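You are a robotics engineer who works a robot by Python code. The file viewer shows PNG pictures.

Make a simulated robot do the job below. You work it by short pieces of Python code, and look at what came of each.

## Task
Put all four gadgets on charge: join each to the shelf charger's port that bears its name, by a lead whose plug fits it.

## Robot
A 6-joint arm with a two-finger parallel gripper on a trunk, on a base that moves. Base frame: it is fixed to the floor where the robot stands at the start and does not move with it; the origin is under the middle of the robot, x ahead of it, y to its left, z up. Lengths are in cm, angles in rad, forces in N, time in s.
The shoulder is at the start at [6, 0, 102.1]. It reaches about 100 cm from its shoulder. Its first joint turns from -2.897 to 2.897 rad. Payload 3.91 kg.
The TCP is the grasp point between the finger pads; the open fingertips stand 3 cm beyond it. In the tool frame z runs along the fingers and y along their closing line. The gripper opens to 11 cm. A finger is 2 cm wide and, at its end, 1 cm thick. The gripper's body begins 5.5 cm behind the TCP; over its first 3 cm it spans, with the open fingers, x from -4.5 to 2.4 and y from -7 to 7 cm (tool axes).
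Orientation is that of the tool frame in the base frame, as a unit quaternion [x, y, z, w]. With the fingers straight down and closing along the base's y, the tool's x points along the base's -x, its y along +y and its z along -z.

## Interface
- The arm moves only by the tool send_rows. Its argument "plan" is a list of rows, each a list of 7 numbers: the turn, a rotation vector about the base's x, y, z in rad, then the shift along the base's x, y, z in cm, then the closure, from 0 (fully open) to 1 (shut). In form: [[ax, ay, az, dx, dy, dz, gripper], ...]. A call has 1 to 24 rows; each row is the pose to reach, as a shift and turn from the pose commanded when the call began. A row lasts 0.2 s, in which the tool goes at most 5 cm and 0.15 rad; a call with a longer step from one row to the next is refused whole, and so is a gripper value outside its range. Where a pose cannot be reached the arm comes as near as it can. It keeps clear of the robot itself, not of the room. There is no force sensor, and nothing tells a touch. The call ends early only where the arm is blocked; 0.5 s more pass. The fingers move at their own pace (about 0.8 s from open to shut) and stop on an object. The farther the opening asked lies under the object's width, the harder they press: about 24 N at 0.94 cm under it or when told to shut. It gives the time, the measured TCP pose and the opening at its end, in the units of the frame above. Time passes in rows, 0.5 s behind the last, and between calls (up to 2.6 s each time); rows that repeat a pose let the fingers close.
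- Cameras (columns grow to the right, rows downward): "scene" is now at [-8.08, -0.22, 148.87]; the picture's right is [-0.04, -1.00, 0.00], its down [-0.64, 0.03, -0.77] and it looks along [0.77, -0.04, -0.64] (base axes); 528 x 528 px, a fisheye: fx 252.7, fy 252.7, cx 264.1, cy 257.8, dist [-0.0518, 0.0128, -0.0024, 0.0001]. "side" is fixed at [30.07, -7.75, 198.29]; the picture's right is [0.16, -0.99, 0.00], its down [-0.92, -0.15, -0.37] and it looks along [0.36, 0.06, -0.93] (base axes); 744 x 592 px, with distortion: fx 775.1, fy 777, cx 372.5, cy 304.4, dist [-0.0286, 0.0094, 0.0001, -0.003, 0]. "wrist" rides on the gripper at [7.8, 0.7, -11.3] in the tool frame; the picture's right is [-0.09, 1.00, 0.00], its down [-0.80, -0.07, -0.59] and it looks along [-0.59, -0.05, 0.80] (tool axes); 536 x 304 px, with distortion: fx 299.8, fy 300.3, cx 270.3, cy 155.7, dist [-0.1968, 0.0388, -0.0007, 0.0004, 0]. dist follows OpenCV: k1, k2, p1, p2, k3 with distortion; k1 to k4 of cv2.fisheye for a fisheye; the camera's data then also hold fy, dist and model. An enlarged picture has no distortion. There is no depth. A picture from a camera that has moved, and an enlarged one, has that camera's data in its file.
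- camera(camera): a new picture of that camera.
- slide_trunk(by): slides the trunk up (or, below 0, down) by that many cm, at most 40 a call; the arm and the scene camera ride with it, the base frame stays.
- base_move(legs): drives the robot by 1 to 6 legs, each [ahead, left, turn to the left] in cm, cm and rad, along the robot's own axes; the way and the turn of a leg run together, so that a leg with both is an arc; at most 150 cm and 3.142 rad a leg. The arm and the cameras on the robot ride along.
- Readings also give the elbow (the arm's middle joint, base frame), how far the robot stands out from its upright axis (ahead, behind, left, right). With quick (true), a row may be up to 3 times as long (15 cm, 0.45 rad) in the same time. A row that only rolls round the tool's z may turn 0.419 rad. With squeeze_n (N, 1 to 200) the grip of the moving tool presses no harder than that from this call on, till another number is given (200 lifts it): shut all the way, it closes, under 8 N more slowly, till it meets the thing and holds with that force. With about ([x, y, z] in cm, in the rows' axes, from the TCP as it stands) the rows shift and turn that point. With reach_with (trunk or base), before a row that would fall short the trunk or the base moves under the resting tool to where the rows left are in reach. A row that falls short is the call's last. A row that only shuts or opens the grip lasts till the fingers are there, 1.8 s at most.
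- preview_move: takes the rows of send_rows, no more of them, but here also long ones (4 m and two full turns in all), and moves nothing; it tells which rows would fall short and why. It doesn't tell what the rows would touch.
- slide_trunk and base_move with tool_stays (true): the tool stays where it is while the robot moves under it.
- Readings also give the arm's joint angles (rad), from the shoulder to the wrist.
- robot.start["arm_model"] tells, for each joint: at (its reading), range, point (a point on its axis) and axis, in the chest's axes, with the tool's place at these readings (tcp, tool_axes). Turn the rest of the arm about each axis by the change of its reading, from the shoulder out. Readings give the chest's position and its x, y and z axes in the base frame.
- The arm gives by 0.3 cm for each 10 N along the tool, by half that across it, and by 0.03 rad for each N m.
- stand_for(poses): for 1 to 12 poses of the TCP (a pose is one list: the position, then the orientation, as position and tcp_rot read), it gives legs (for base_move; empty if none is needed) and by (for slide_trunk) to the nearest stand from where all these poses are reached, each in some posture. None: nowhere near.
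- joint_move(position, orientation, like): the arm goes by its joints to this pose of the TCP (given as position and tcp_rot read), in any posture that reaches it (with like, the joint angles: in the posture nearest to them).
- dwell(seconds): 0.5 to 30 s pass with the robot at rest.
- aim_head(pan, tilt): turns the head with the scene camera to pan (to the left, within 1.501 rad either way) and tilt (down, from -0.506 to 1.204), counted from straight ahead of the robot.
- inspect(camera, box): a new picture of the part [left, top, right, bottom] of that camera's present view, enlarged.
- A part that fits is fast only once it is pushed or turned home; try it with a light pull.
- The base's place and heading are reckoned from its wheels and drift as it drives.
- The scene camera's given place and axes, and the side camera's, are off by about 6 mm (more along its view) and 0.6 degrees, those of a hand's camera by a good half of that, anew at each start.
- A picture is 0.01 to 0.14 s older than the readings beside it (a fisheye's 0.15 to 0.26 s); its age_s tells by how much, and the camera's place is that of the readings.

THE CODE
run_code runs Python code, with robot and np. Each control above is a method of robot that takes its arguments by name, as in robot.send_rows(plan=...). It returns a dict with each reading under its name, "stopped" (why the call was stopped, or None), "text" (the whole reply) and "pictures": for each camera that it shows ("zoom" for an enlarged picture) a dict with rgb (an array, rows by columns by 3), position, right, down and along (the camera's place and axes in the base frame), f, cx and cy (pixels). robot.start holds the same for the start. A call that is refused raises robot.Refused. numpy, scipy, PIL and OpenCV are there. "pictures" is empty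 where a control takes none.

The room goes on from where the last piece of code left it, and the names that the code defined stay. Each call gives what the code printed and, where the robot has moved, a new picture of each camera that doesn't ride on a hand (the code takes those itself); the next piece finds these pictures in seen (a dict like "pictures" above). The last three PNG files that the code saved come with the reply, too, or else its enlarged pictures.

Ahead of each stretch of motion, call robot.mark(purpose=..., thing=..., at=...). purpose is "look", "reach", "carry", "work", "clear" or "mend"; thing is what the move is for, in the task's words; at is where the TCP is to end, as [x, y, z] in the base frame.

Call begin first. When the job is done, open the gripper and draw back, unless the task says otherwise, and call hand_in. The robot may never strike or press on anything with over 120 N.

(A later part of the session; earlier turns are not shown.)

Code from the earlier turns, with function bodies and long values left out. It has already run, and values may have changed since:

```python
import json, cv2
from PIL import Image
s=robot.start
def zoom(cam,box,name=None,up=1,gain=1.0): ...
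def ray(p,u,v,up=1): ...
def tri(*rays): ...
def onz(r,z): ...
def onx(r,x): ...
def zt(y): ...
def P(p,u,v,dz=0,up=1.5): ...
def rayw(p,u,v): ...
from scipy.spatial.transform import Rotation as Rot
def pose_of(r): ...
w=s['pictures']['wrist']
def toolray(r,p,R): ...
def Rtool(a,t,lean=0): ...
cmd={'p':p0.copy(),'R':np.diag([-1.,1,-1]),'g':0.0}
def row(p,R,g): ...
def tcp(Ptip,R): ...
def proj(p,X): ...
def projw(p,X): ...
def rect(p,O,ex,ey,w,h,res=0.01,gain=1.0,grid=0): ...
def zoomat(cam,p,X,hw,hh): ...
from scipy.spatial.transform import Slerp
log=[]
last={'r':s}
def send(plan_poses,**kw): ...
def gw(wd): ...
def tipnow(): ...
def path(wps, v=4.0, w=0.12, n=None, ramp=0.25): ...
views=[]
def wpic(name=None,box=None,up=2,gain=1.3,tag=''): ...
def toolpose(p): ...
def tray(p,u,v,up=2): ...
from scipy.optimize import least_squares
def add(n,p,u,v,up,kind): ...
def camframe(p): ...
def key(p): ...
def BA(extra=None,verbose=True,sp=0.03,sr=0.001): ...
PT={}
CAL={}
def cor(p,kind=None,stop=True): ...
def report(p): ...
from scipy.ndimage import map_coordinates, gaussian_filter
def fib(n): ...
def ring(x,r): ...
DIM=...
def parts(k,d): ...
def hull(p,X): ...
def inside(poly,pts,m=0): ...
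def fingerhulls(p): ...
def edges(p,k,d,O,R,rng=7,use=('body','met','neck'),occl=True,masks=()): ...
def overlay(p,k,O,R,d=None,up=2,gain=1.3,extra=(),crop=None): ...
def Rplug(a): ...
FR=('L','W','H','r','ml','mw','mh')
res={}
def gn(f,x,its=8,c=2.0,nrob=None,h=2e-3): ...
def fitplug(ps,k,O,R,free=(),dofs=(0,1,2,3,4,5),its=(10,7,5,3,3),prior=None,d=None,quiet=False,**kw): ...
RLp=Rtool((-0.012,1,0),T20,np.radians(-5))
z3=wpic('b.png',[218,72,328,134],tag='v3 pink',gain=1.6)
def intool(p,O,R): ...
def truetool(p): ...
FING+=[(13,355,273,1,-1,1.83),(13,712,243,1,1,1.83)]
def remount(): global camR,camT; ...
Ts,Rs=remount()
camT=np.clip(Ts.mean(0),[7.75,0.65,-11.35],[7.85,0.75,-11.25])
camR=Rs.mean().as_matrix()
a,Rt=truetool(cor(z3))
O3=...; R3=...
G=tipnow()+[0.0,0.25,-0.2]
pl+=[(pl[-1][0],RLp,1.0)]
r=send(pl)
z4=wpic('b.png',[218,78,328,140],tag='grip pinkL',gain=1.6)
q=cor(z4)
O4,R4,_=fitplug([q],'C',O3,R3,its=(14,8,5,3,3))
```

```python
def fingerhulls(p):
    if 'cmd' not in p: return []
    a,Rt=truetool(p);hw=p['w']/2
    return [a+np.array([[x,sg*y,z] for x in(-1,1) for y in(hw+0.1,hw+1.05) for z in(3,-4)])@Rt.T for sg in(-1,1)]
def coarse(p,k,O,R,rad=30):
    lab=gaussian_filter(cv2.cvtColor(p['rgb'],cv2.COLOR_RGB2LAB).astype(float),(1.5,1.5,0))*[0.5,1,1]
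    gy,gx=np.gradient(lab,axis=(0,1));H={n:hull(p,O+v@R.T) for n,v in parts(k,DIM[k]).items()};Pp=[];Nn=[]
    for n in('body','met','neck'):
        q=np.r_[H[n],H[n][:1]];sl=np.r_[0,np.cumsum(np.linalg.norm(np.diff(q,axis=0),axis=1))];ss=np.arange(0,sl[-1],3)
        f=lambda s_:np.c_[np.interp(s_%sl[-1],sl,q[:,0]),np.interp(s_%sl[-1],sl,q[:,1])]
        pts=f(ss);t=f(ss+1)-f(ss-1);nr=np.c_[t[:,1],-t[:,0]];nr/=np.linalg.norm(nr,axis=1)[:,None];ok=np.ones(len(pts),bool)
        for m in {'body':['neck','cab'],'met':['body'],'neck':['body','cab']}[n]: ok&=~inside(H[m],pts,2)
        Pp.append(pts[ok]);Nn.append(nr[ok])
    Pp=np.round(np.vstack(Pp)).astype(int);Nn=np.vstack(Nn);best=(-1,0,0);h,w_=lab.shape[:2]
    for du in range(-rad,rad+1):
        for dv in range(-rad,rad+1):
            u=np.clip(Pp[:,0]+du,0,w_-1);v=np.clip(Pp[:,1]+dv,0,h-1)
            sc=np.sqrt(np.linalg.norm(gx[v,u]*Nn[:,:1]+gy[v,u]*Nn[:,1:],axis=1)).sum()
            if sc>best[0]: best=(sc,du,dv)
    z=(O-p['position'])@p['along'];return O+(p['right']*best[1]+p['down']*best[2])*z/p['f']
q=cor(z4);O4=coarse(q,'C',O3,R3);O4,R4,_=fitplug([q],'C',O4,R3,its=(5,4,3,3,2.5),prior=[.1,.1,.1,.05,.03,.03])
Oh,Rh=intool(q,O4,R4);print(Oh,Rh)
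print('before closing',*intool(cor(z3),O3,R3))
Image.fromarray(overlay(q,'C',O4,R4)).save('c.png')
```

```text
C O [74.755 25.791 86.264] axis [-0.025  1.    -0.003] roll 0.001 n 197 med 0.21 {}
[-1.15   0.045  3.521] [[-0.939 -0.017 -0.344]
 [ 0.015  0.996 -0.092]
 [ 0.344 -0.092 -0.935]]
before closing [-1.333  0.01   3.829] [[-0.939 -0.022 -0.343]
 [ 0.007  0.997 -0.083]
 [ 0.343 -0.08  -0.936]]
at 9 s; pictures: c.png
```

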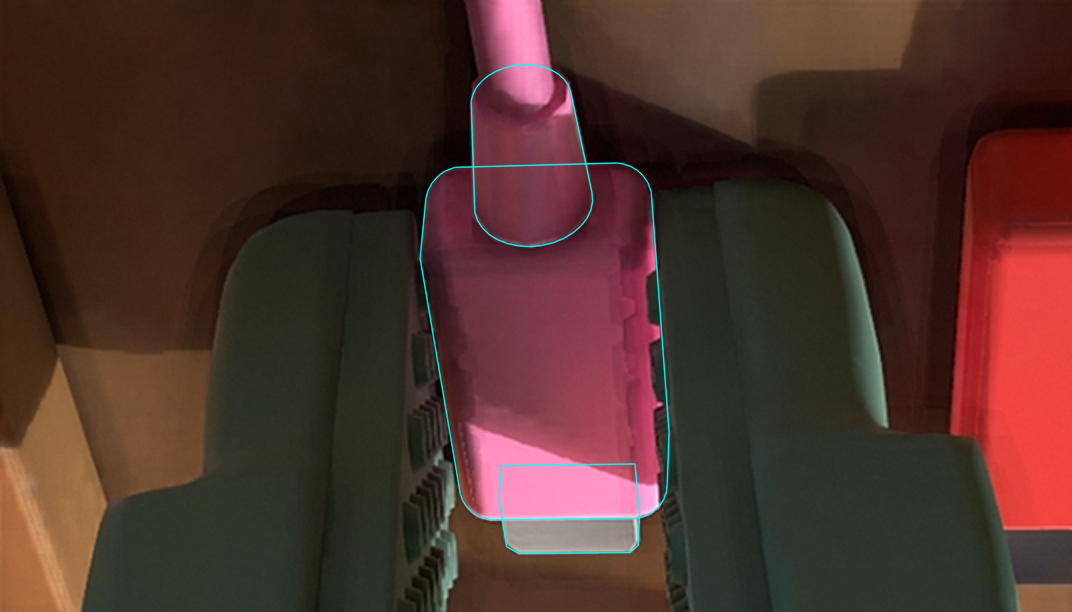

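```python
AX=np.array([1,0.0165,0]);AX/=np.linalg.norm(AX);RS=Rplug(AX)
def toolfor(O,Rp_,Oh,Rh):
    R=Rp_@Rh.T;p=np.array(O)-R@Oh;return p+3*R[:,2],R
def mid(Ra,Rb,f): return Slerp([0,1],Rot.from_matrix([Ra,Rb]))(f).as_matrix()
tp,Rt=toolfor(PT['gFAN']-AX*(0.64+1.5),RS,Oh,Rh);print(tp)
robot.mark(purpose='carry',thing='small plug of the pink lead to the FAN socket',at=list(tcp(tp,Rt)))
pl=path([((74.3,23.8,88.8),RLp,1),((73.3,19.5,90.2),mid(RLp,Rt,0.5),1),((73.8,15.8,89.9),mid(RLp,Rt,0.93),1),(tp,Rt,1)],v=2.0,w=0.12,ramp=0.15)
print(len(pl));r=send(pl)
v5=wpic('a.png',tag='pre FAN');v5['r']=r;report(v5)
z5=wpic('b.png',[205,85,345,165],tag='pre FAN zoom',gain=1.4)
```

```text
[75.273 15.379 89.659]
18
t 13.0 stopped None tip [75.451 15.394 89.818] err [0.172 0.013 0.157] rot [ 0.    -0.002  0.001] w 1.16
view 18 pre FAN
cam-derived tip [75.444 15.417 89.852] err [0.171 0.038 0.193] rot [-0.001 -0.002 -0.001]
view 19 pre FAN zoom
at 13 s; pictures: scene, side, a.png, b.png
```

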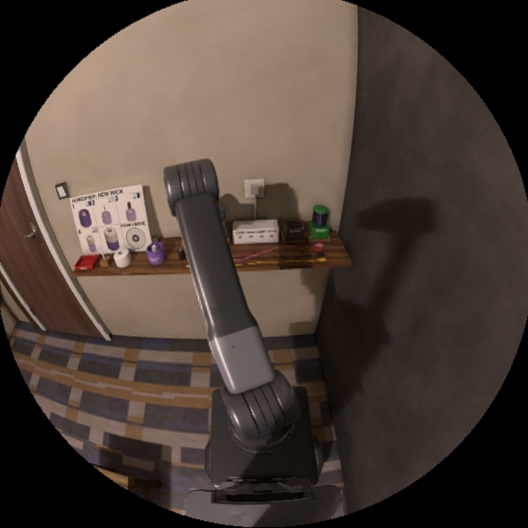

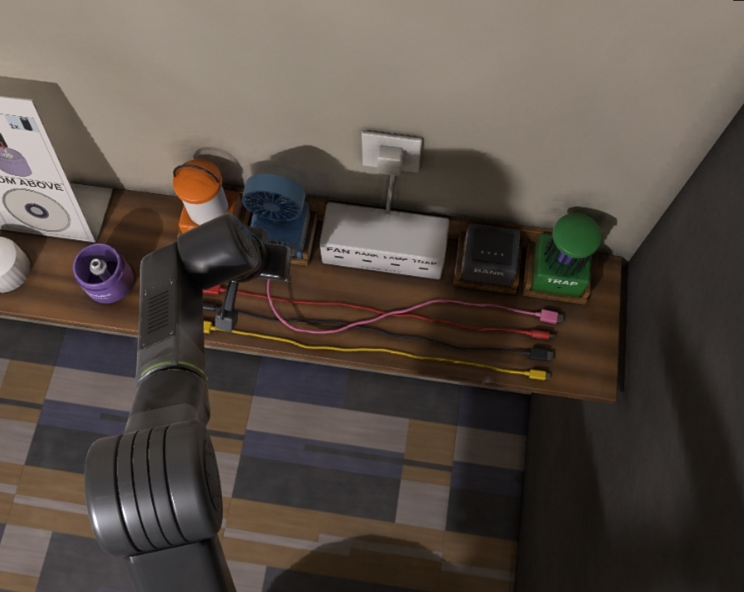

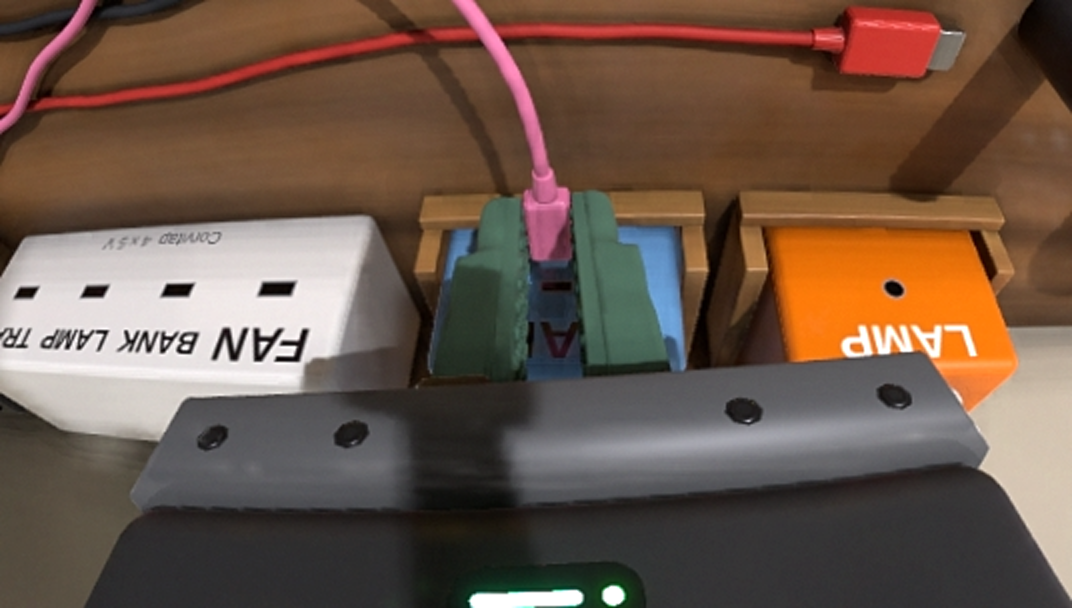

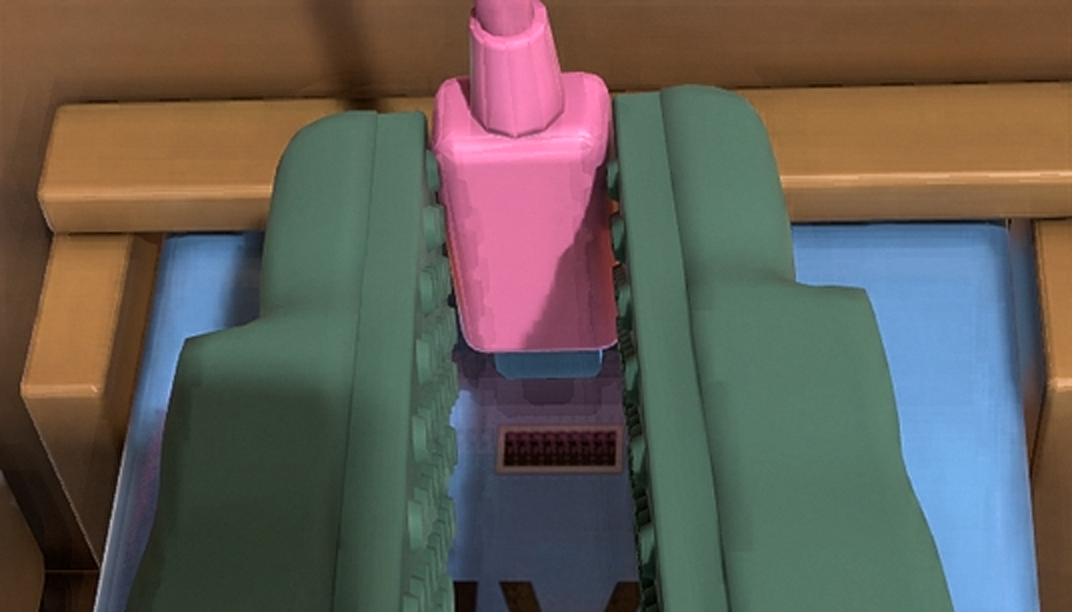

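```python
from scipy import ndimage
EY=np.array([-AX[1],AX[0],0]);EZ=np.array([0,0,1.])
SOCK={'c':(1.34,0.58),'gF':(0.98,0.38),'gB':(0.98,0.38),'gL':(0.68,0.68),'gT':(0.68,0.68)}
def sockdim(n): return SOCK['c'] if n[0]=='c' else SOCK[n[:2]]
def findsock(n,raw,thr=0.5,addit=True,z=None):
    q=cor(raw,stop=False);u,v=projw(q,PT[n]).ravel()
    if not(12<u<524 and 8<v<190): return None
    if z is None:
        l=int(np.clip(round(u-44),0,536-89));t=int(np.clip(round(v-25),0,304-51))
        z=zoom('wrist',[l,t,l+89,t+51]);z.update(tag='sock '+n,cmd=raw['cmd'],w=raw['w'])
    qz=cor(z,stop=False);rs=0.005;im=rect(qz,PT[n],EY,-EZ,2.2,1.6,rs);g=gaussian_filter(im.astype(float).mean(2),2.5)
    wd,ht=sockdim(n);kw,kh=int(wd/rs*0.85),int(ht/rs*0.8)
    inner=ndimage.uniform_filter(g,(kh,kw));outer=ndimage.uniform_filter(g,(int((ht+0.2)/rs),int((wd+0.2)/rs)))
    sc=(inner+3)/(outer+3);sc[:60]=9;sc[-60:]=9;sc[:,:110]=9;sc[:,-110:]=9;j,i=np.unravel_index(sc.argmin(),sc.shape)
    pts=[]
    if n[:2] in('gL','gT'):
        for th in np.linspace(0,2*np.pi,48,endpoint=False):
            tt=np.arange(ht/2-0.12,ht/2+0.1,rs/2)/rs;pr=map_coordinates(g,[j+tt*np.sin(th),i+tt*np.cos(th)],order=1);t_=tt[np.gradient(pr).argmax()];pts.append((i+t_*np.cos(th),j+t_*np.sin(th)))
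        pts=np.array(pts);sol=least_squares(lambda x:np.hypot(pts[:,0]-x[0],pts[:,1]-x[1])-x[2],[i,j,ht/2/rs],loss='cauchy');ci,cj=sol.x[:2];sz=(2*sol.x[2]*rs,)*2
    else:
        ph=np.gradient(g[j-kh//3:j+kh//3].mean(0));pv=np.gradient(g[:,i-kw//3:i+kw//3].mean(1));a=int(wd/2/rs);b=int(ht/2/rs);m=20
        def pk(pr,c): lo=max(c-m,0);return lo+pr[lo:c+m].argmax()
        l_,r_,t_,b_=pk(-ph,i-a),pk(ph,i+a),pk(-pv,j-b),pk(pv,j+b);ci,cj=(l_+r_)/2,(t_+b_)/2;sz=((r_-l_)*rs,(b_-t_)*rs)
    X=PT[n]+EY*(ci-im.shape[1]/2)*rs-EZ*(cj-im.shape[0]/2)*rs;uu,vv=proj(qz,X)
    if addit: add(n,z,uu,vv,1,'wrist')
    im=np.clip(im*1.4,0,255).astype(np.uint8);cv2.rectangle(im,(int(ci-sz[0]/2/rs),int(cj-sz[1]/2/rs)),(int(ci+sz[0]/2/rs),int(cj+sz[1]/2/rs)),(0,255,0),1)
    print(n,'off',np.round(X-PT[n],3),'size',np.round(sz,3));return cv2.resize(im,None,fx=0.6,fy=0.6,interpolation=cv2.INTER_AREA)
ims=[findsock(n,v5) for n in ('cTRAP','cLAMP','cBANK','cFAN','gFAN','gLAMP')]
Image.fromarray(np.hstack([i for i in ims if i is not None])).save('a.png')
z5b=wpic('b.png',[228,84,322,150],tag='pre FAN plug',gain=1.4)
z5c=wpic('c.png',[390,0,500,62],tag='redL from FAN')
```

```text
cTRAP off [ 0.001 -0.035 -0.035] size [1.32 0.56]
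cLAMP off [ 0.    -0.025 -0.03 ] size [1.32 0.56]
cBANK off [ 0.    -0.022 -0.025] size [1.325 0.56 ]
cFAN off [ 0.     0.    -0.013] size [1.32  0.565]
gFAN off [-0.     0.002  0.002] size [0.965 0.365]
gLAMP off [ 0.    -0.008  0.013] size [0.647 0.647]
view 20 pre FAN plug
view 21 redL from FAN
at 13 s; pictures: a.png, b.png, c.png
```

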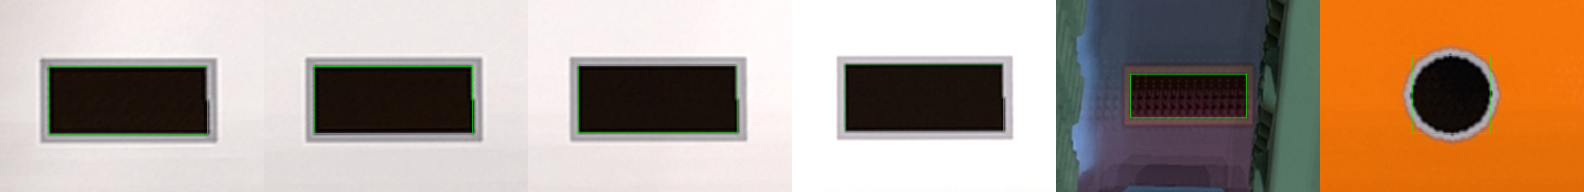

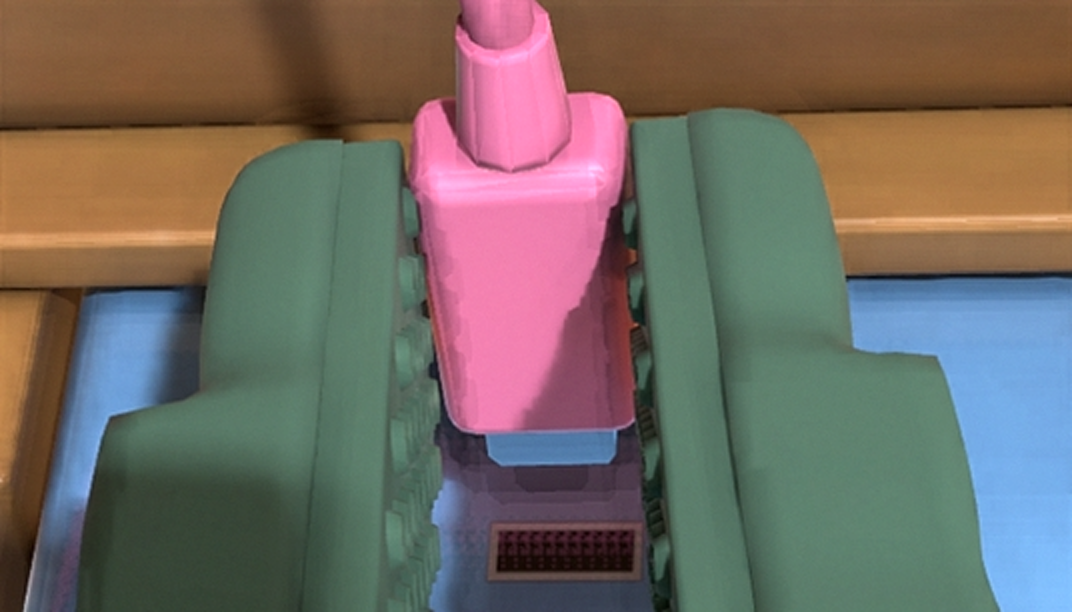

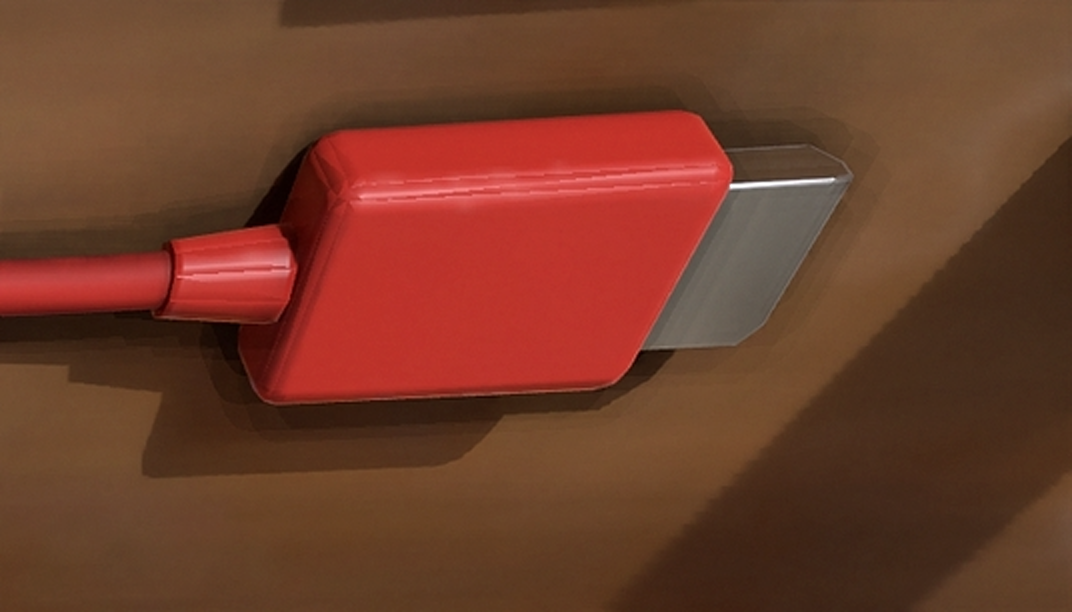

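```python
add('gFAN_l',views[20],642,553,2,'wrist');add('redLneck',views[21],161,281,2,'wrist')
def extra(X):
    c=[X[n] for n in('cFAN','cBANK','cLAMP','cTRAP')];d=(c[0]-c[3])/3
    return list((c[0]-c[1]-d)/0.01)+list((c[1]-c[2]-d)/0.01)+[(np.linalg.norm(d)-4.4)/0.02,(np.linalg.norm(X['gFAN_l']-X['gFAN'])-0.54)/0.02,((X['gFAN_l']-X['gFAN'])@AX)/0.015,(X['gFAN_l']-X['gFAN'])[2]/0.015]
BA(extra,sp=0.07,sr=0.002)
for n in ('gFAN','gLAMP','cFAN','cTRAP','gBANK','gTRAP','F_bot','F_top','A_rbot','N_top','redLneck'): print(n,PT[n],round(PT[n]@AX,3))
def fromtool(p,Oh,Rh):
    a,Rt=truetool(p);return a+Rt@Oh,Rt@Rh
def handfit(z,k,Oh,Rh,name='c.png',prior=[.06,.06,.06,.04,.02,.02],**kw):
    q=cor(z);O,R=fromtool(q,Oh,Rh);O=coarse(q,k,O,R,12);O,R,_=fitplug([q],k,O,R,its=(5,4,3,3,2.5),prior=prior,**kw)
    a,b=intool(q,O,R);print('in hand',a,'turn',Rot.from_matrix(Rh.T@b).as_rotvec(),'tip moved',Rh.T@(a+b[:,0]*DIM[k]['ml']-Oh-Rh[:,0]*DIM[k]['ml']))
    if name: Image.fromarray(overlay(q,k,O,R)).save(name)
    return a,b
def offset(z,k,Oh,Rh,n):
    O,R=fromtool(cor(z),Oh,Rh);e=RS.T@(O+R[:,0]*DIM[k]['ml']-PT[n]);rv=Rot.from_matrix(RS.T@R).as_rotvec()
    print('tip - socket (along, left, up)',e,'roll,pitch,yaw',rv);return e,rv
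Oh1,Rh1=handfit(z5b,'C',Oh,Rh)
e,rv=offset(z5b,'C',Oh1,Rh1,'gFAN');offset(z5b,'C',Oh,Rh,'gFAN')
```

```text
cost 12.261016904345182 n 87
side [ 0.093  0.363 -0.181] [-0.127 -0.028 -0.07 ]
scene [-0.147 -0.225 -0.351] [0.254 0.081 0.398]
wrist [-0.272  0.061 -0.155] [-0.091  0.335 -0.058]
[-0.033  0.077] [[-0.012 -0.007  0.01  -0.     0.     0.   ]
 [-0.026  0.042 -0.088 -0.     0.001  0.001]
 [ 0.081  0.014 -0.008  0.    -0.001 -0.001]
 [-0.013 -0.055  0.07   0.     0.     0.   ]]
fing [ 0.291  0.359 -0.442 -0.301  0.038 -0.548  0.092  0.521  0.366 -0.109 -0.294 -0.194 -0.134  0.033  0.132  0.359]
gFAN [78.673 15.446 89.558] 78.917
gLAMP [78.606 26.485 89.551] 79.032
cFAN [78.83   5.554 89.556] 78.911
cTRAP [79.041 -7.636 89.554] 78.905
gBANK [ 79.182 -17.54   89.555] 78.882
gTRAP [ 79.355 -28.53   89.554] 78.873
F_bot [78.705 17.206 90.849] 78.979
F_top [78.681 17.184 92.108] 78.954
A_rbot [78.742 15.01  90.829] 78.979
N_top [78.758 14.83  92.077] 78.992
redLneck [71.709 22.436 86.42 ] 72.069
C O [76.751 15.439 89.693] axis [1.    0.016 0.006] roll -0.004 n 192 med 0.27 {}
in hand [-1.183  0.043  3.611] turn [-0.002 -0.005  0.001] tip moved [ 0.062 -0.01  -0.069]
tip - socket (along, left, up) [-1.282  0.024  0.139] roll,pitch,yaw [-0.004 -0.006 -0.   ]
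tip - socket (along, left, up) [-1.344  0.034  0.208] roll,pitch,yaw [-0.002 -0.002 -0.001]
at 13 s; pictures: c.png
```

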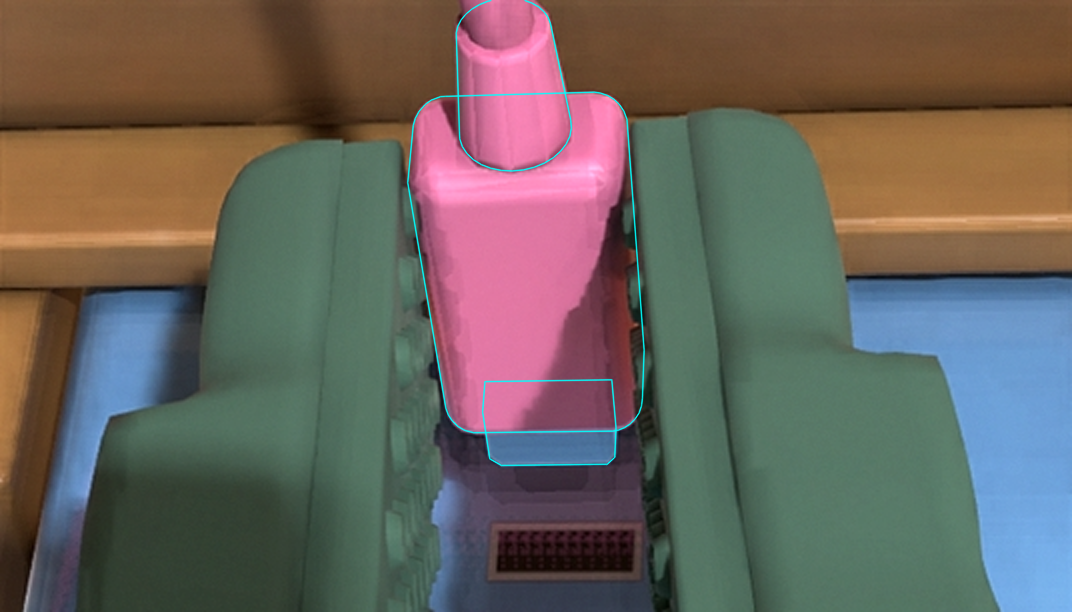

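```python
Oh=(Oh+Oh1)/2;Rh=Rh1
def step(d,rv=(0,0,0),n=None,g=None,piv=None,v=0.5,ramp=0.3):
    # shift d and turn rv in the socket's axes, about the plug's tip
    dR=Rot.from_rotvec(RS@np.array(rv,float)).as_matrix();c=cmd['p']+cmd['R']@(piv if piv is not None else np.array([0,0,3.]))
    R=dR@cmd['R'];p=c+RS@np.array(d,float)+dR@(cmd['p']-c)
    return (p+3*R[:,2],R,cmd['g'] if g is None else g)
wp=step((1.0,-0.03,-0.17))
robot.mark(purpose='carry',thing='small plug of the pink lead to the FAN socket',at=list(tcp(wp[0],wp[1])))
r=send(path([wp],n=4,ramp=0.3))
def look(k,n,others=(),name='c.png',box=[228,88,322,150]):
    global Oh,Rh
    raw=wpic(None,tag='look '+n);raw['r']=last['r'];report(raw)
    ims=[findsock(m,raw) for m in others];ims=[i for i in ims if i is not None]
    if ims: Image.fromarray(np.hstack(ims)).save('a.png');BA(extra,verbose=False,sp=0.07,sr=0.002);print('stop corr',CAL['stops'][key(raw)])
    z=wpic(None,box,tag='plug '+n);a,b=handfit(z,k,Oh,Rh,name=None)
    offset(z,k,Oh,Rh,n);e,rv=offset(z,k,a,b,n)
    q=cor(z);wd,ht=sockdim(n)
    S=PT[n]+np.array([sy*wd/2*EY+sz*ht/2*EZ for sy,sz in((-1,-1),(1,-1),(1,1),(-1,1))])
    Image.fromarray(overlay(q,k,*fromtool(q,a,b),extra=[S])).save(name)
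    Image.fromarray(overlay(q,None,None,None)).save('b.png')
    return z,a,b,e,rv
z6,a6,b6,e,rv=look('C','gFAN',('cTRAP','cLAMP','cBANK','cFAN','gLAMP'))
```

```text
t 14.0 stopped None tip [76.321 15.594 89.608] err [0.042 0.227 0.117] rot [ 0.    -0.002  0.001] w 1.16
view 22 look gFAN
cam-derived tip [76.263 15.555 89.55 ] err [-0.01   0.189  0.06 ] rot [ 0.    -0.002 -0.002]
cLAMP off [ 0.001 -0.05  -0.147] size [1.33  0.565]
cBANK off [ 0.    -0.025 -0.14 ] size [1.33 0.57]
cFAN off [ 0.     0.    -0.127] size [1.33  0.565]
gLAMP off [-0.001  0.083 -0.09 ] size [0.651 0.651]
stop corr [ 0.031 -0.022  0.035 -0.001 -0.001  0.   ]
view 23 plug gFAN
C O [77.598 15.556 89.453] axis [ 1.     0.013 -0.   ] roll -0.015 n 197 med 0.21 {}
in hand [-1.168  0.044  3.579] turn [-0.013  0.008 -0.002] tip moved [ 0.006 -0.003 -0.017]
tip - socket (along, left, up) [-0.435  0.112 -0.055] roll,pitch,yaw [-0.003 -0.007 -0.001]
tip - socket (along, left, up) [-0.43   0.109 -0.072] roll,pitch,yaw [-0.015  0.    -0.003]
at 14 s; pictures: scene, side, a.png, c.png, b.png
```

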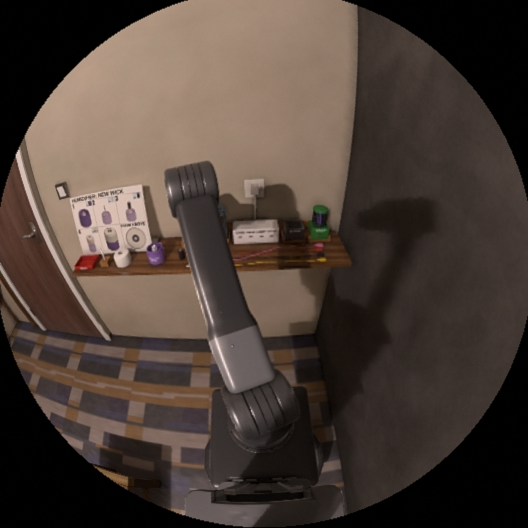

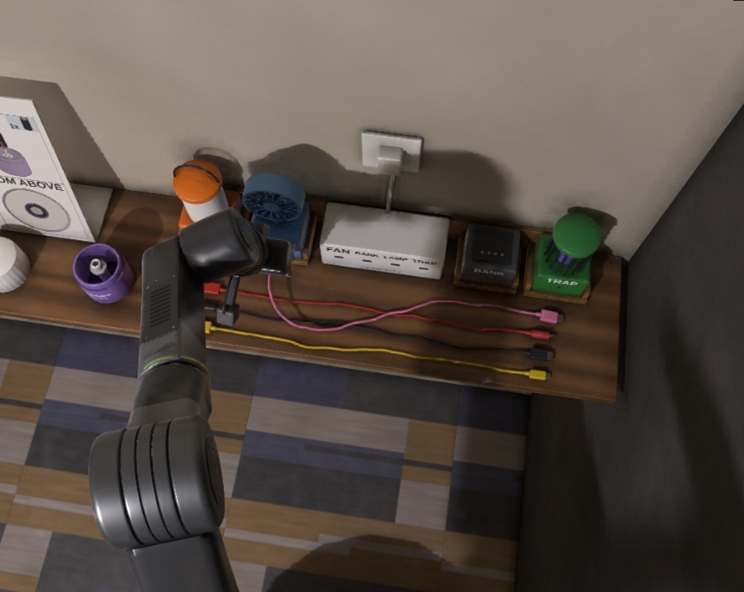

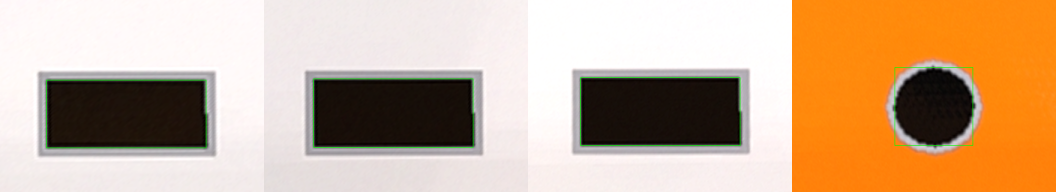

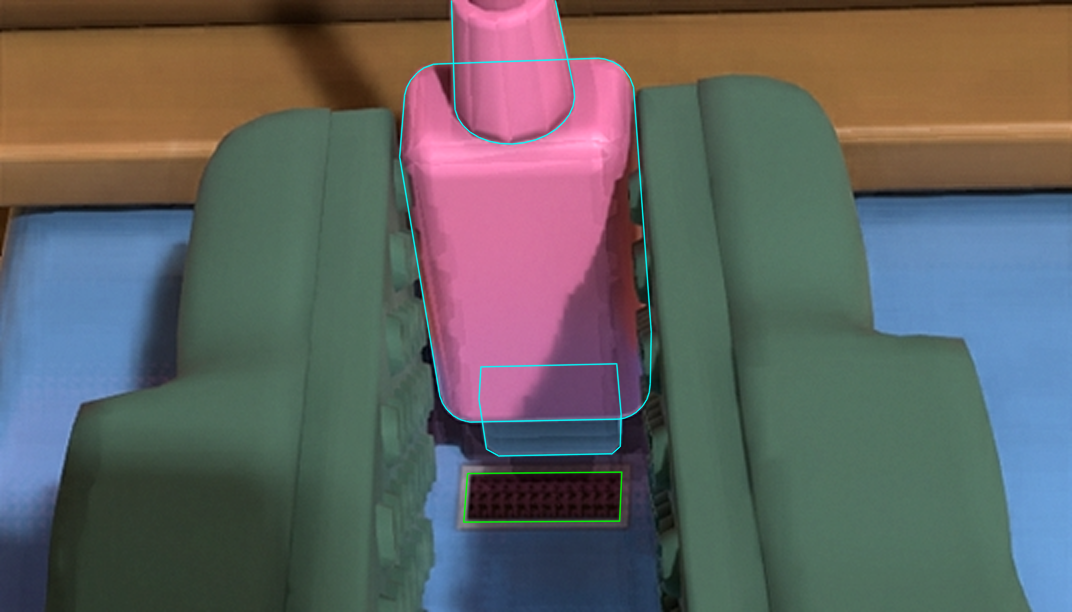

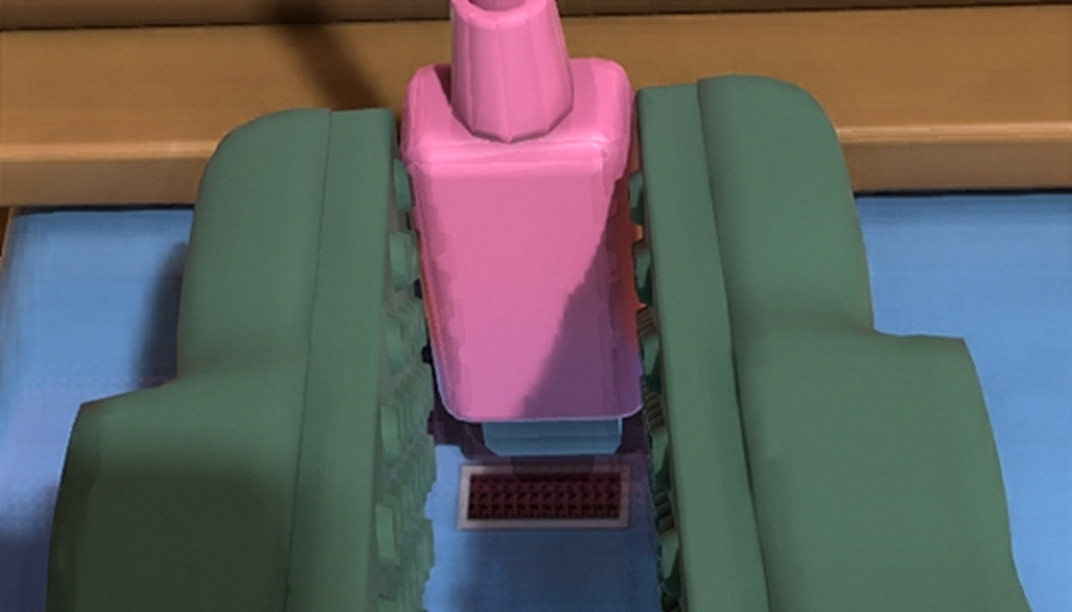

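```python
AM=s['arm_model'];JJ=[0,1,3,4,5,6]
def fk(q):
    pts=np.array(AM['point'],float);ax=np.array(AM['axis'],float);t=np.array(AM['tcp'],float);R=np.diag([-1.,1,-1])
    for j in JJ:
        M=Rot.from_rotvec(ax[j]/np.linalg.norm(ax[j])*(q[j]-AM['at'][j])).as_matrix();c=pts[j].copy()
        pts[j+1:]=(pts[j+1:]-c)@M.T+c;ax[j+1:]=ax[j+1:]@M.T;t=M@(t-c)+c;R=M@R
    J=np.array([np.r_[np.cross(ax[j],t-pts[j]),ax[j]] for j in JJ]).T
    return t+[0,0.2,102.0],R,J
def ik(p,R,q):
    q=np.array(q,float)
    for _ in range(30):
        t,Rq,J=fk(q);e=np.r_[p-t,Rot.from_matrix(R@Rq.T).as_rotvec()];q[JJ]+=np.linalg.solve(J,e)
    return q
for (cp,cR,pm,Rm,rr),vi in zip(log,(2,8,12,17,18,22)):
    a,Rt=truetool(cor(views[vi]));q=ik(cp,cR,rr['joint angles']);J=fk(q)[2]
    e=np.r_[a-cp,Rot.from_matrix(Rt@cR.T).as_rotvec()]
    print('q',q[JJ],'err',e[:3],'joint err mrad',np.round(np.linalg.solve(J,e)*1000,1),'read-cmd',np.round((np.array(rr['joint angles'])-q)[JJ]*1000,1))
```

```text
q [-0.333  0.818  1.048  0.356  1.181 -1.359] err [ 0.001 -0.19  -0.027] joint err mrad [ 3.5 -1.7  4.   2.4 -3.8 -0.3] read-cmd [ 2.8 -5.4  9.7  5.2 -6.4 -0.9]
q [-0.312  1.055  0.759  0.333  1.157 -1.383] err [0.168 0.056 0.25 ] joint err mrad [ -1.2   1.8 -11.1  -5.4   9.5   5.7] read-cmd [-1.6 -4.  -1.7 -3.   3.5  3.8]
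q [-0.327  1.104  0.759  0.34   1.11  -1.398] err [ 0.112 -0.001  0.133] joint err mrad [ 1.3  2.  -8.3  1.6  8.6  5.7] read-cmd [ 1.2 -4.2  1.9  5.8  2.3  2.1]
q [-0.331  1.108  0.757  0.34   1.107 -1.395] err [ 0.05  -0.036  0.013] joint err mrad [ 0.2 -1.1  2.4 -1.  -5.3  0.7] read-cmd [ -1.4  -7.1   8.8   2.1 -10.9   0.3]
q [-0.375  0.964  1.072 -0.284  0.825  0.521] err [0.131 0.055 0.178] joint err mrad [-0.6  0.5 -6.3 -1.2  5.4  0.9] read-cmd [-0.4 -4.1 -0.2 -1.9  1.3  1.4]
q [-0.369  0.986  1.031 -0.277  0.842  0.507] err [0.021 0.165 0.102] joint err mrad [-2.8 -0.4 -1.1 -3.8  0.7  6.2] read-cmd [-3.2 -5.2  4.  -1.7 -1.6  4.2]
at 14 s; pictures: none, as the robot has not moved
```

```python
w1=step((0.25,-0.11,0.06));w2=step((0.75,-0.11,0.06))
robot.mark(purpose='work',thing='push the pink plug into the FAN socket',at=list(tcp(w2[0],w2[1])))
r=send(path([w1,w2],n=4,ramp=0.2))
z7,a7,b7,e,rv=look('C','gFAN',('cLAMP','cBANK','cFAN','gLAMP'))
```

```text
t 15.1 stopped None tip [77.005 15.424 89.666] err [-0.02   0.155  0.117] rot [0.    0.    0.001] w 1.16
view 24 look gFAN
cam-derived tip [76.992 15.38  89.663] err [-0.033  0.112  0.114] rot [-0.002  0.002 -0.001]
cLAMP off [-0.001  0.057  0.067] size [1.315 0.565]
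cBANK off [-0.     0.027  0.062] size [1.315 0.565]
cFAN off [-0.     0.007  0.06 ] size [1.315 0.56 ]
gLAMP off [ 0.001 -0.087  0.038] size [0.647 0.647]
stop corr [-0.042  0.029  0.003  0.     0.    -0.   ]
view 25 plug gFAN
C O [78.111 15.451 89.595] axis [ 0.999  0.008 -0.035] roll -0.045 n 191 med 0.35 {}
in hand [-1.072  0.044  3.459] turn [-0.041  0.038 -0.007] tip moved [-0.125  0.003  0.044]
tip - socket (along, left, up) [ 0.201  0.    -0.004] roll,pitch,yaw [-0.003 -0.002 -0.   ]
tip - socket (along, left, up) [0.076 0.003 0.039] roll,pitch,yaw [-0.045  0.036 -0.008]
at 15 s; pictures: scene, side, a.png, c.png, b.png
```

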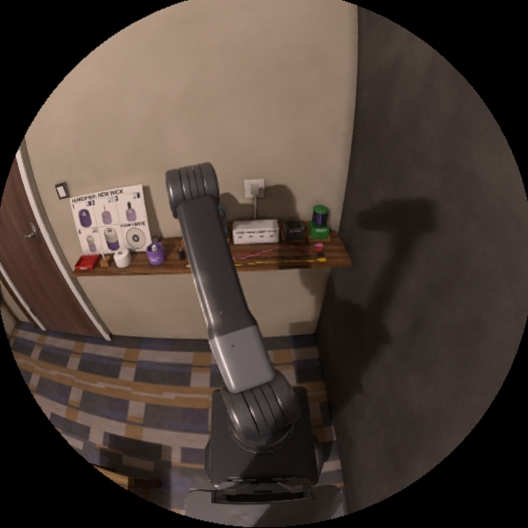

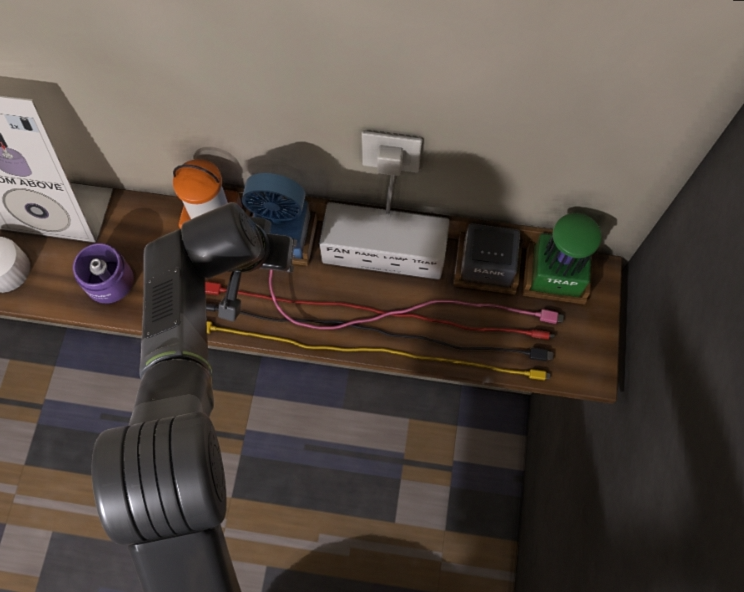

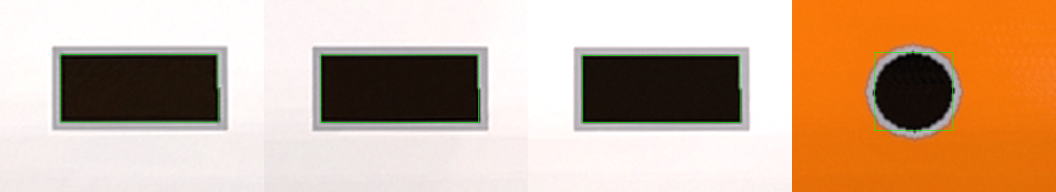

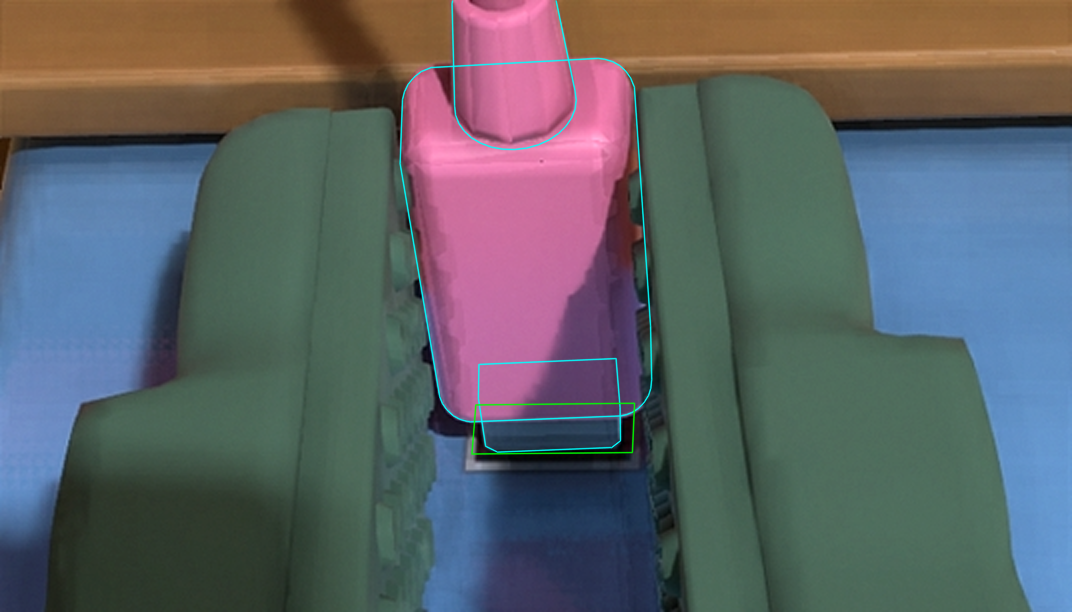

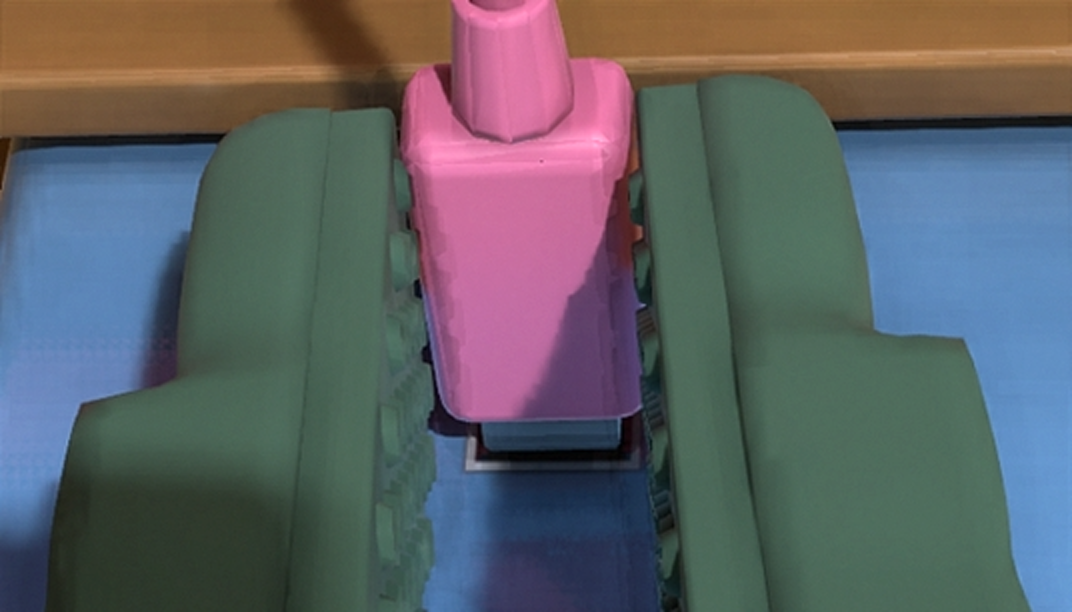

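```python
w2=step((0.75,0,0))
robot.mark(purpose='work',thing='push the pink plug into the FAN socket',at=list(tcp(w2[0],w2[1])))
r=send(path([w2],n=4,ramp=0.2))
z8,a8,b8,e,rv=look('C','gFAN',('cLAMP','cBANK','cFAN','gLAMP'))
zz=wpic('a.png',[170,60,400,190],tag='fan wide')
```

```text
t 16.2 stopped None tip [77.462 15.282 89.698] err [-0.29   0.002  0.157] rot [ 0.001  0.008 -0.002] w 1.15
view 26 look gFAN
cam-derived tip [77.552 15.439 89.591] err [-0.223  0.158  0.042] rot [-0.001  0.007  0.001]
cLAMP off [-0.001  0.082 -0.037] size [1.315 0.565]
cBANK off [-0.001  0.057 -0.04 ] size [1.315 0.56 ]
cFAN off [-0.001  0.037 -0.047] size [1.315 0.565]
gLAMP off [-0.     0.012 -0.067] size [0.649 0.649]
stop corr [-0.015 -0.     0.051 -0.    -0.    -0.001]
view 27 plug gFAN
C O [78.689 15.458 89.571] axis [ 0.999  0.003 -0.047] roll -0.025 n 174 med 0.4 {}
in hand [-1.056  0.035  3.458] turn [-0.022  0.045 -0.013] tip moved [-0.141 -0.01   0.036]
tip - socket (along, left, up) [ 0.787  0.004 -0.014] roll,pitch,yaw [-0.003  0.002  0.001]
tip - socket (along, left, up) [ 0.646 -0.006  0.023] roll,pitch,yaw [-0.024  0.047 -0.013]
view 28 fan wide
at 16 s; pictures: scene, side, c.png, b.png, a.png
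```

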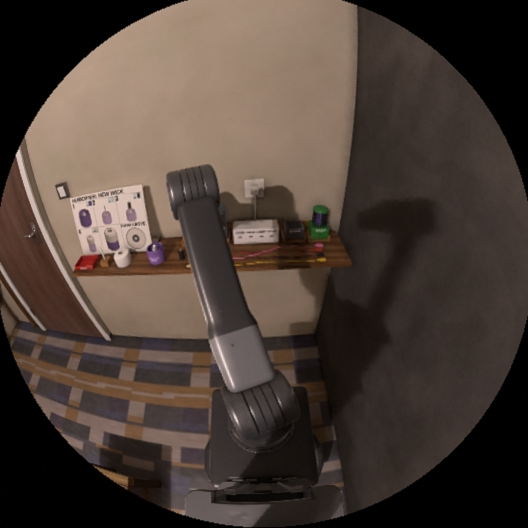

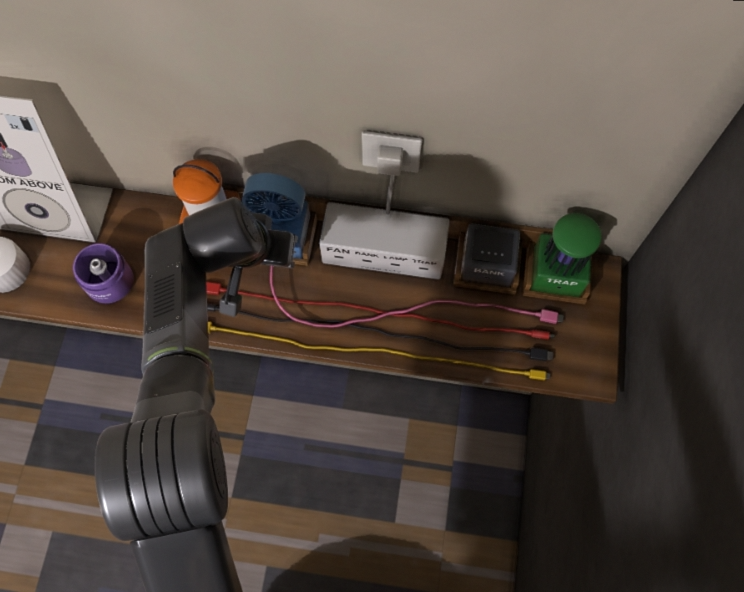

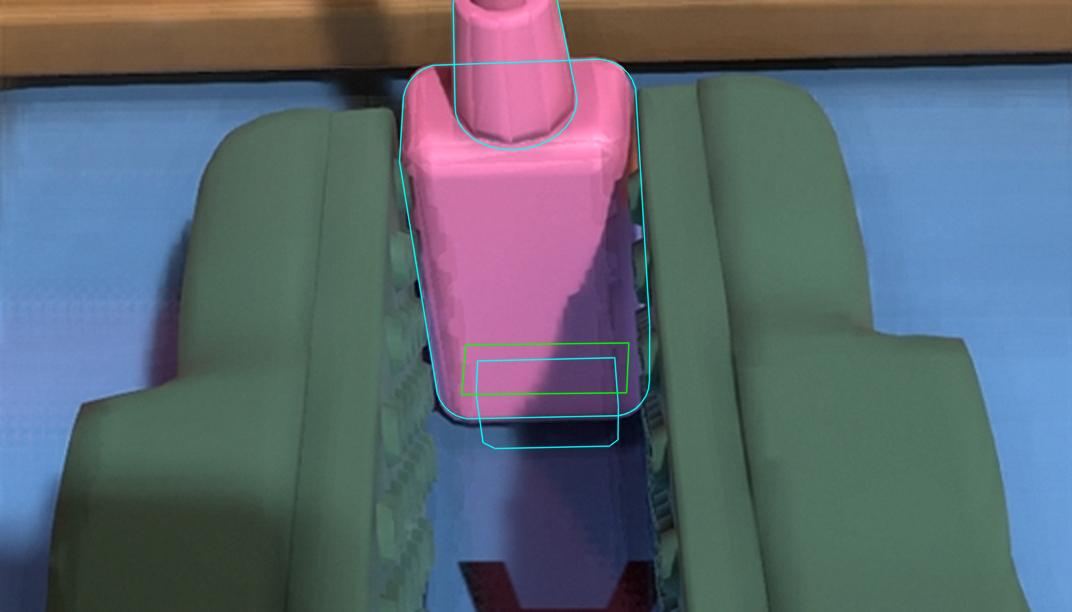

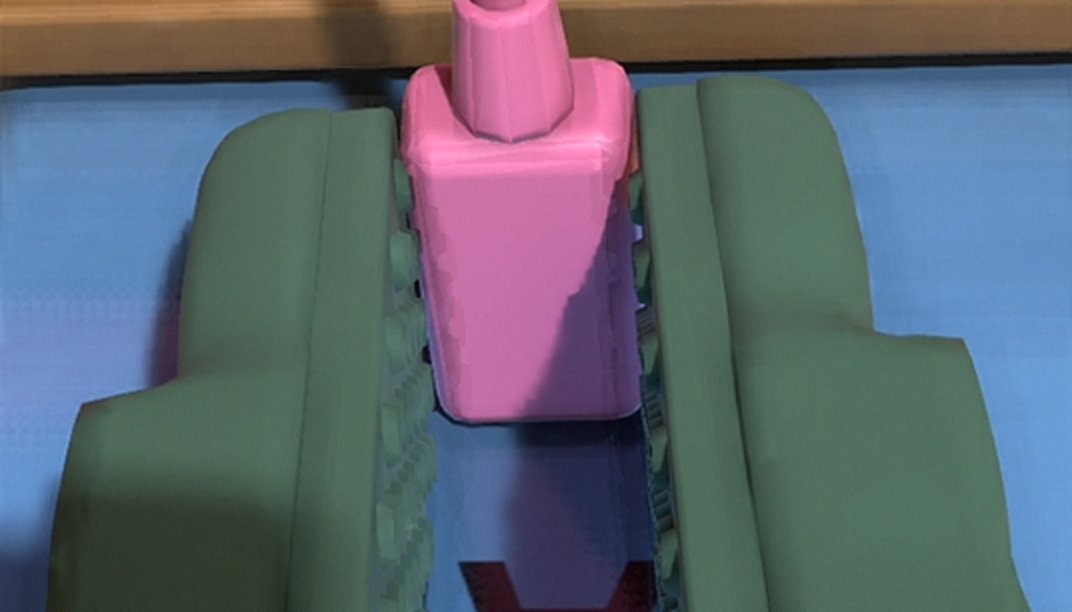

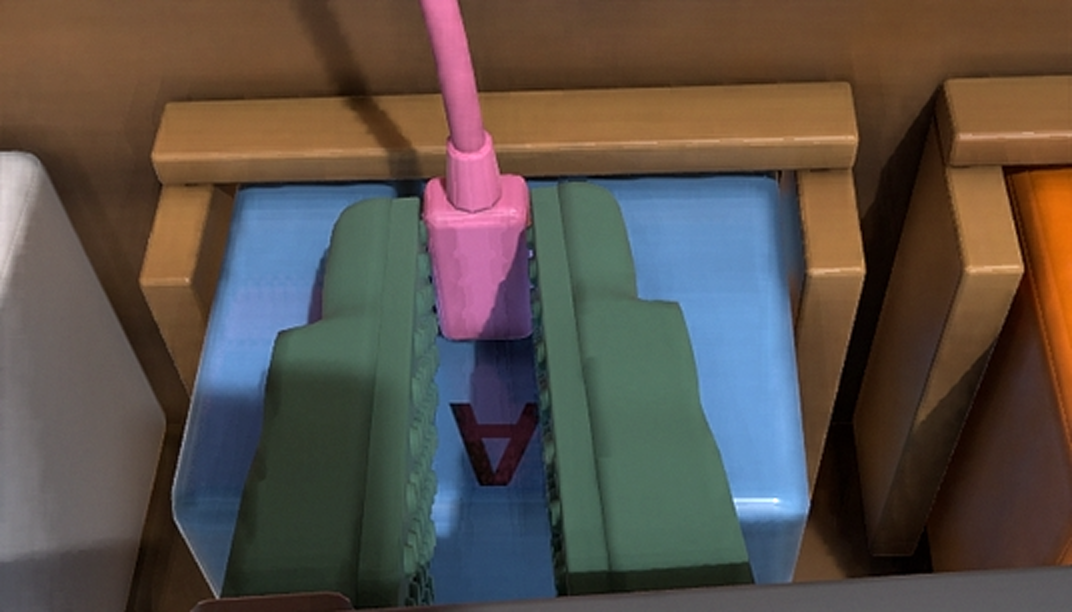

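```python
def facex(z,u,v,X,up=2):
    # how far along the socket axis the known point X has moved, from one picture
    o,d=ray(cor(z),u,v,up);A=np.c_[d,-AX];t=np.linalg.lstsq(A,X-o,rcond=None)[0];return t[1],np.linalg.norm(o+d*t[0]-X-AX*t[1])
print('face moved',facex(z8,459,562,PT['A_rbot']),facex(z8,655,562,PT['A_lbot']) )
print('before',facex(z5,452,581,PT['A_rbot']))
O,R=fromtool(cor(z8),Oh,Rh);print('body front',O@AX,'socket0',PT['gFAN']@AX,'A0',PT['A_rbot']@AX)
```

```text
face moved (np.float64(0.1325105521458946), np.float64(0.013508198773998814)) (np.float64(0.07059221879978408), np.float64(0.08572156235160021))
before (np.float64(-0.1127673117265806), np.float64(0.3996132345424058))
body front 79.07303676050766 socket0 78.92583811605316 A0 78.99064519743513
at 16 s; pictures: none, as the robot has not moved
```

```python
w1=step((0.12,0,0));w2=step((-0.45,0,0))
robot.mark(purpose='work',thing='press the pink plug home in the FAN socket and try it with a light pull',at=list(tcp(w2[0],w2[1])))
def rows(*ws): return [(tcp(a,b),b,c) for a,b,c in ws]
r=send(rows(w1,step((-0.15,0,0)),w2))
def seat(k,n,others,box=[228,88,322,150],name='b.png'):
    raw=wpic(None,tag='seat '+n);raw['r']=last['r'];report(raw)
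    ims=[findsock(m,raw) for m in others]
    BA(extra,verbose=False,sp=0.07,sr=0.002)
    z=wpic(name,box,tag='seat '+n);offset(z,k,Oh,Rh,n);return z
z9=seat('C','gFAN',('cLAMP','cBANK','cFAN','gLAMP'))
```

```text
t 17.1 stopped None tip [77.461 15.291 89.678] err [0.13  0.01  0.127] rot [ 0.002 -0.002  0.003] w 1.15
view 29 seat gFAN
cam-derived tip [77.592 15.347 89.695] err [0.267 0.074 0.146] rot [ 0.001 -0.003  0.001]
cLAMP off [ 0.    -0.012  0.073] size [1.315 0.565]
cBANK off [ 0.    -0.027  0.08 ] size [1.315 0.56 ]
cFAN off [ 0.001 -0.042  0.085] size [1.315 0.56 ]
gLAMP off [ 0.002 -0.117  0.121] size [0.647 0.647]
view 30 seat gFAN
tip - socket (along, left, up) [ 0.796 -0.004 -0.012] roll,pitch,yaw [-0.001 -0.007  0.002]
at 17 s; pictures: scene, side, b.png
```

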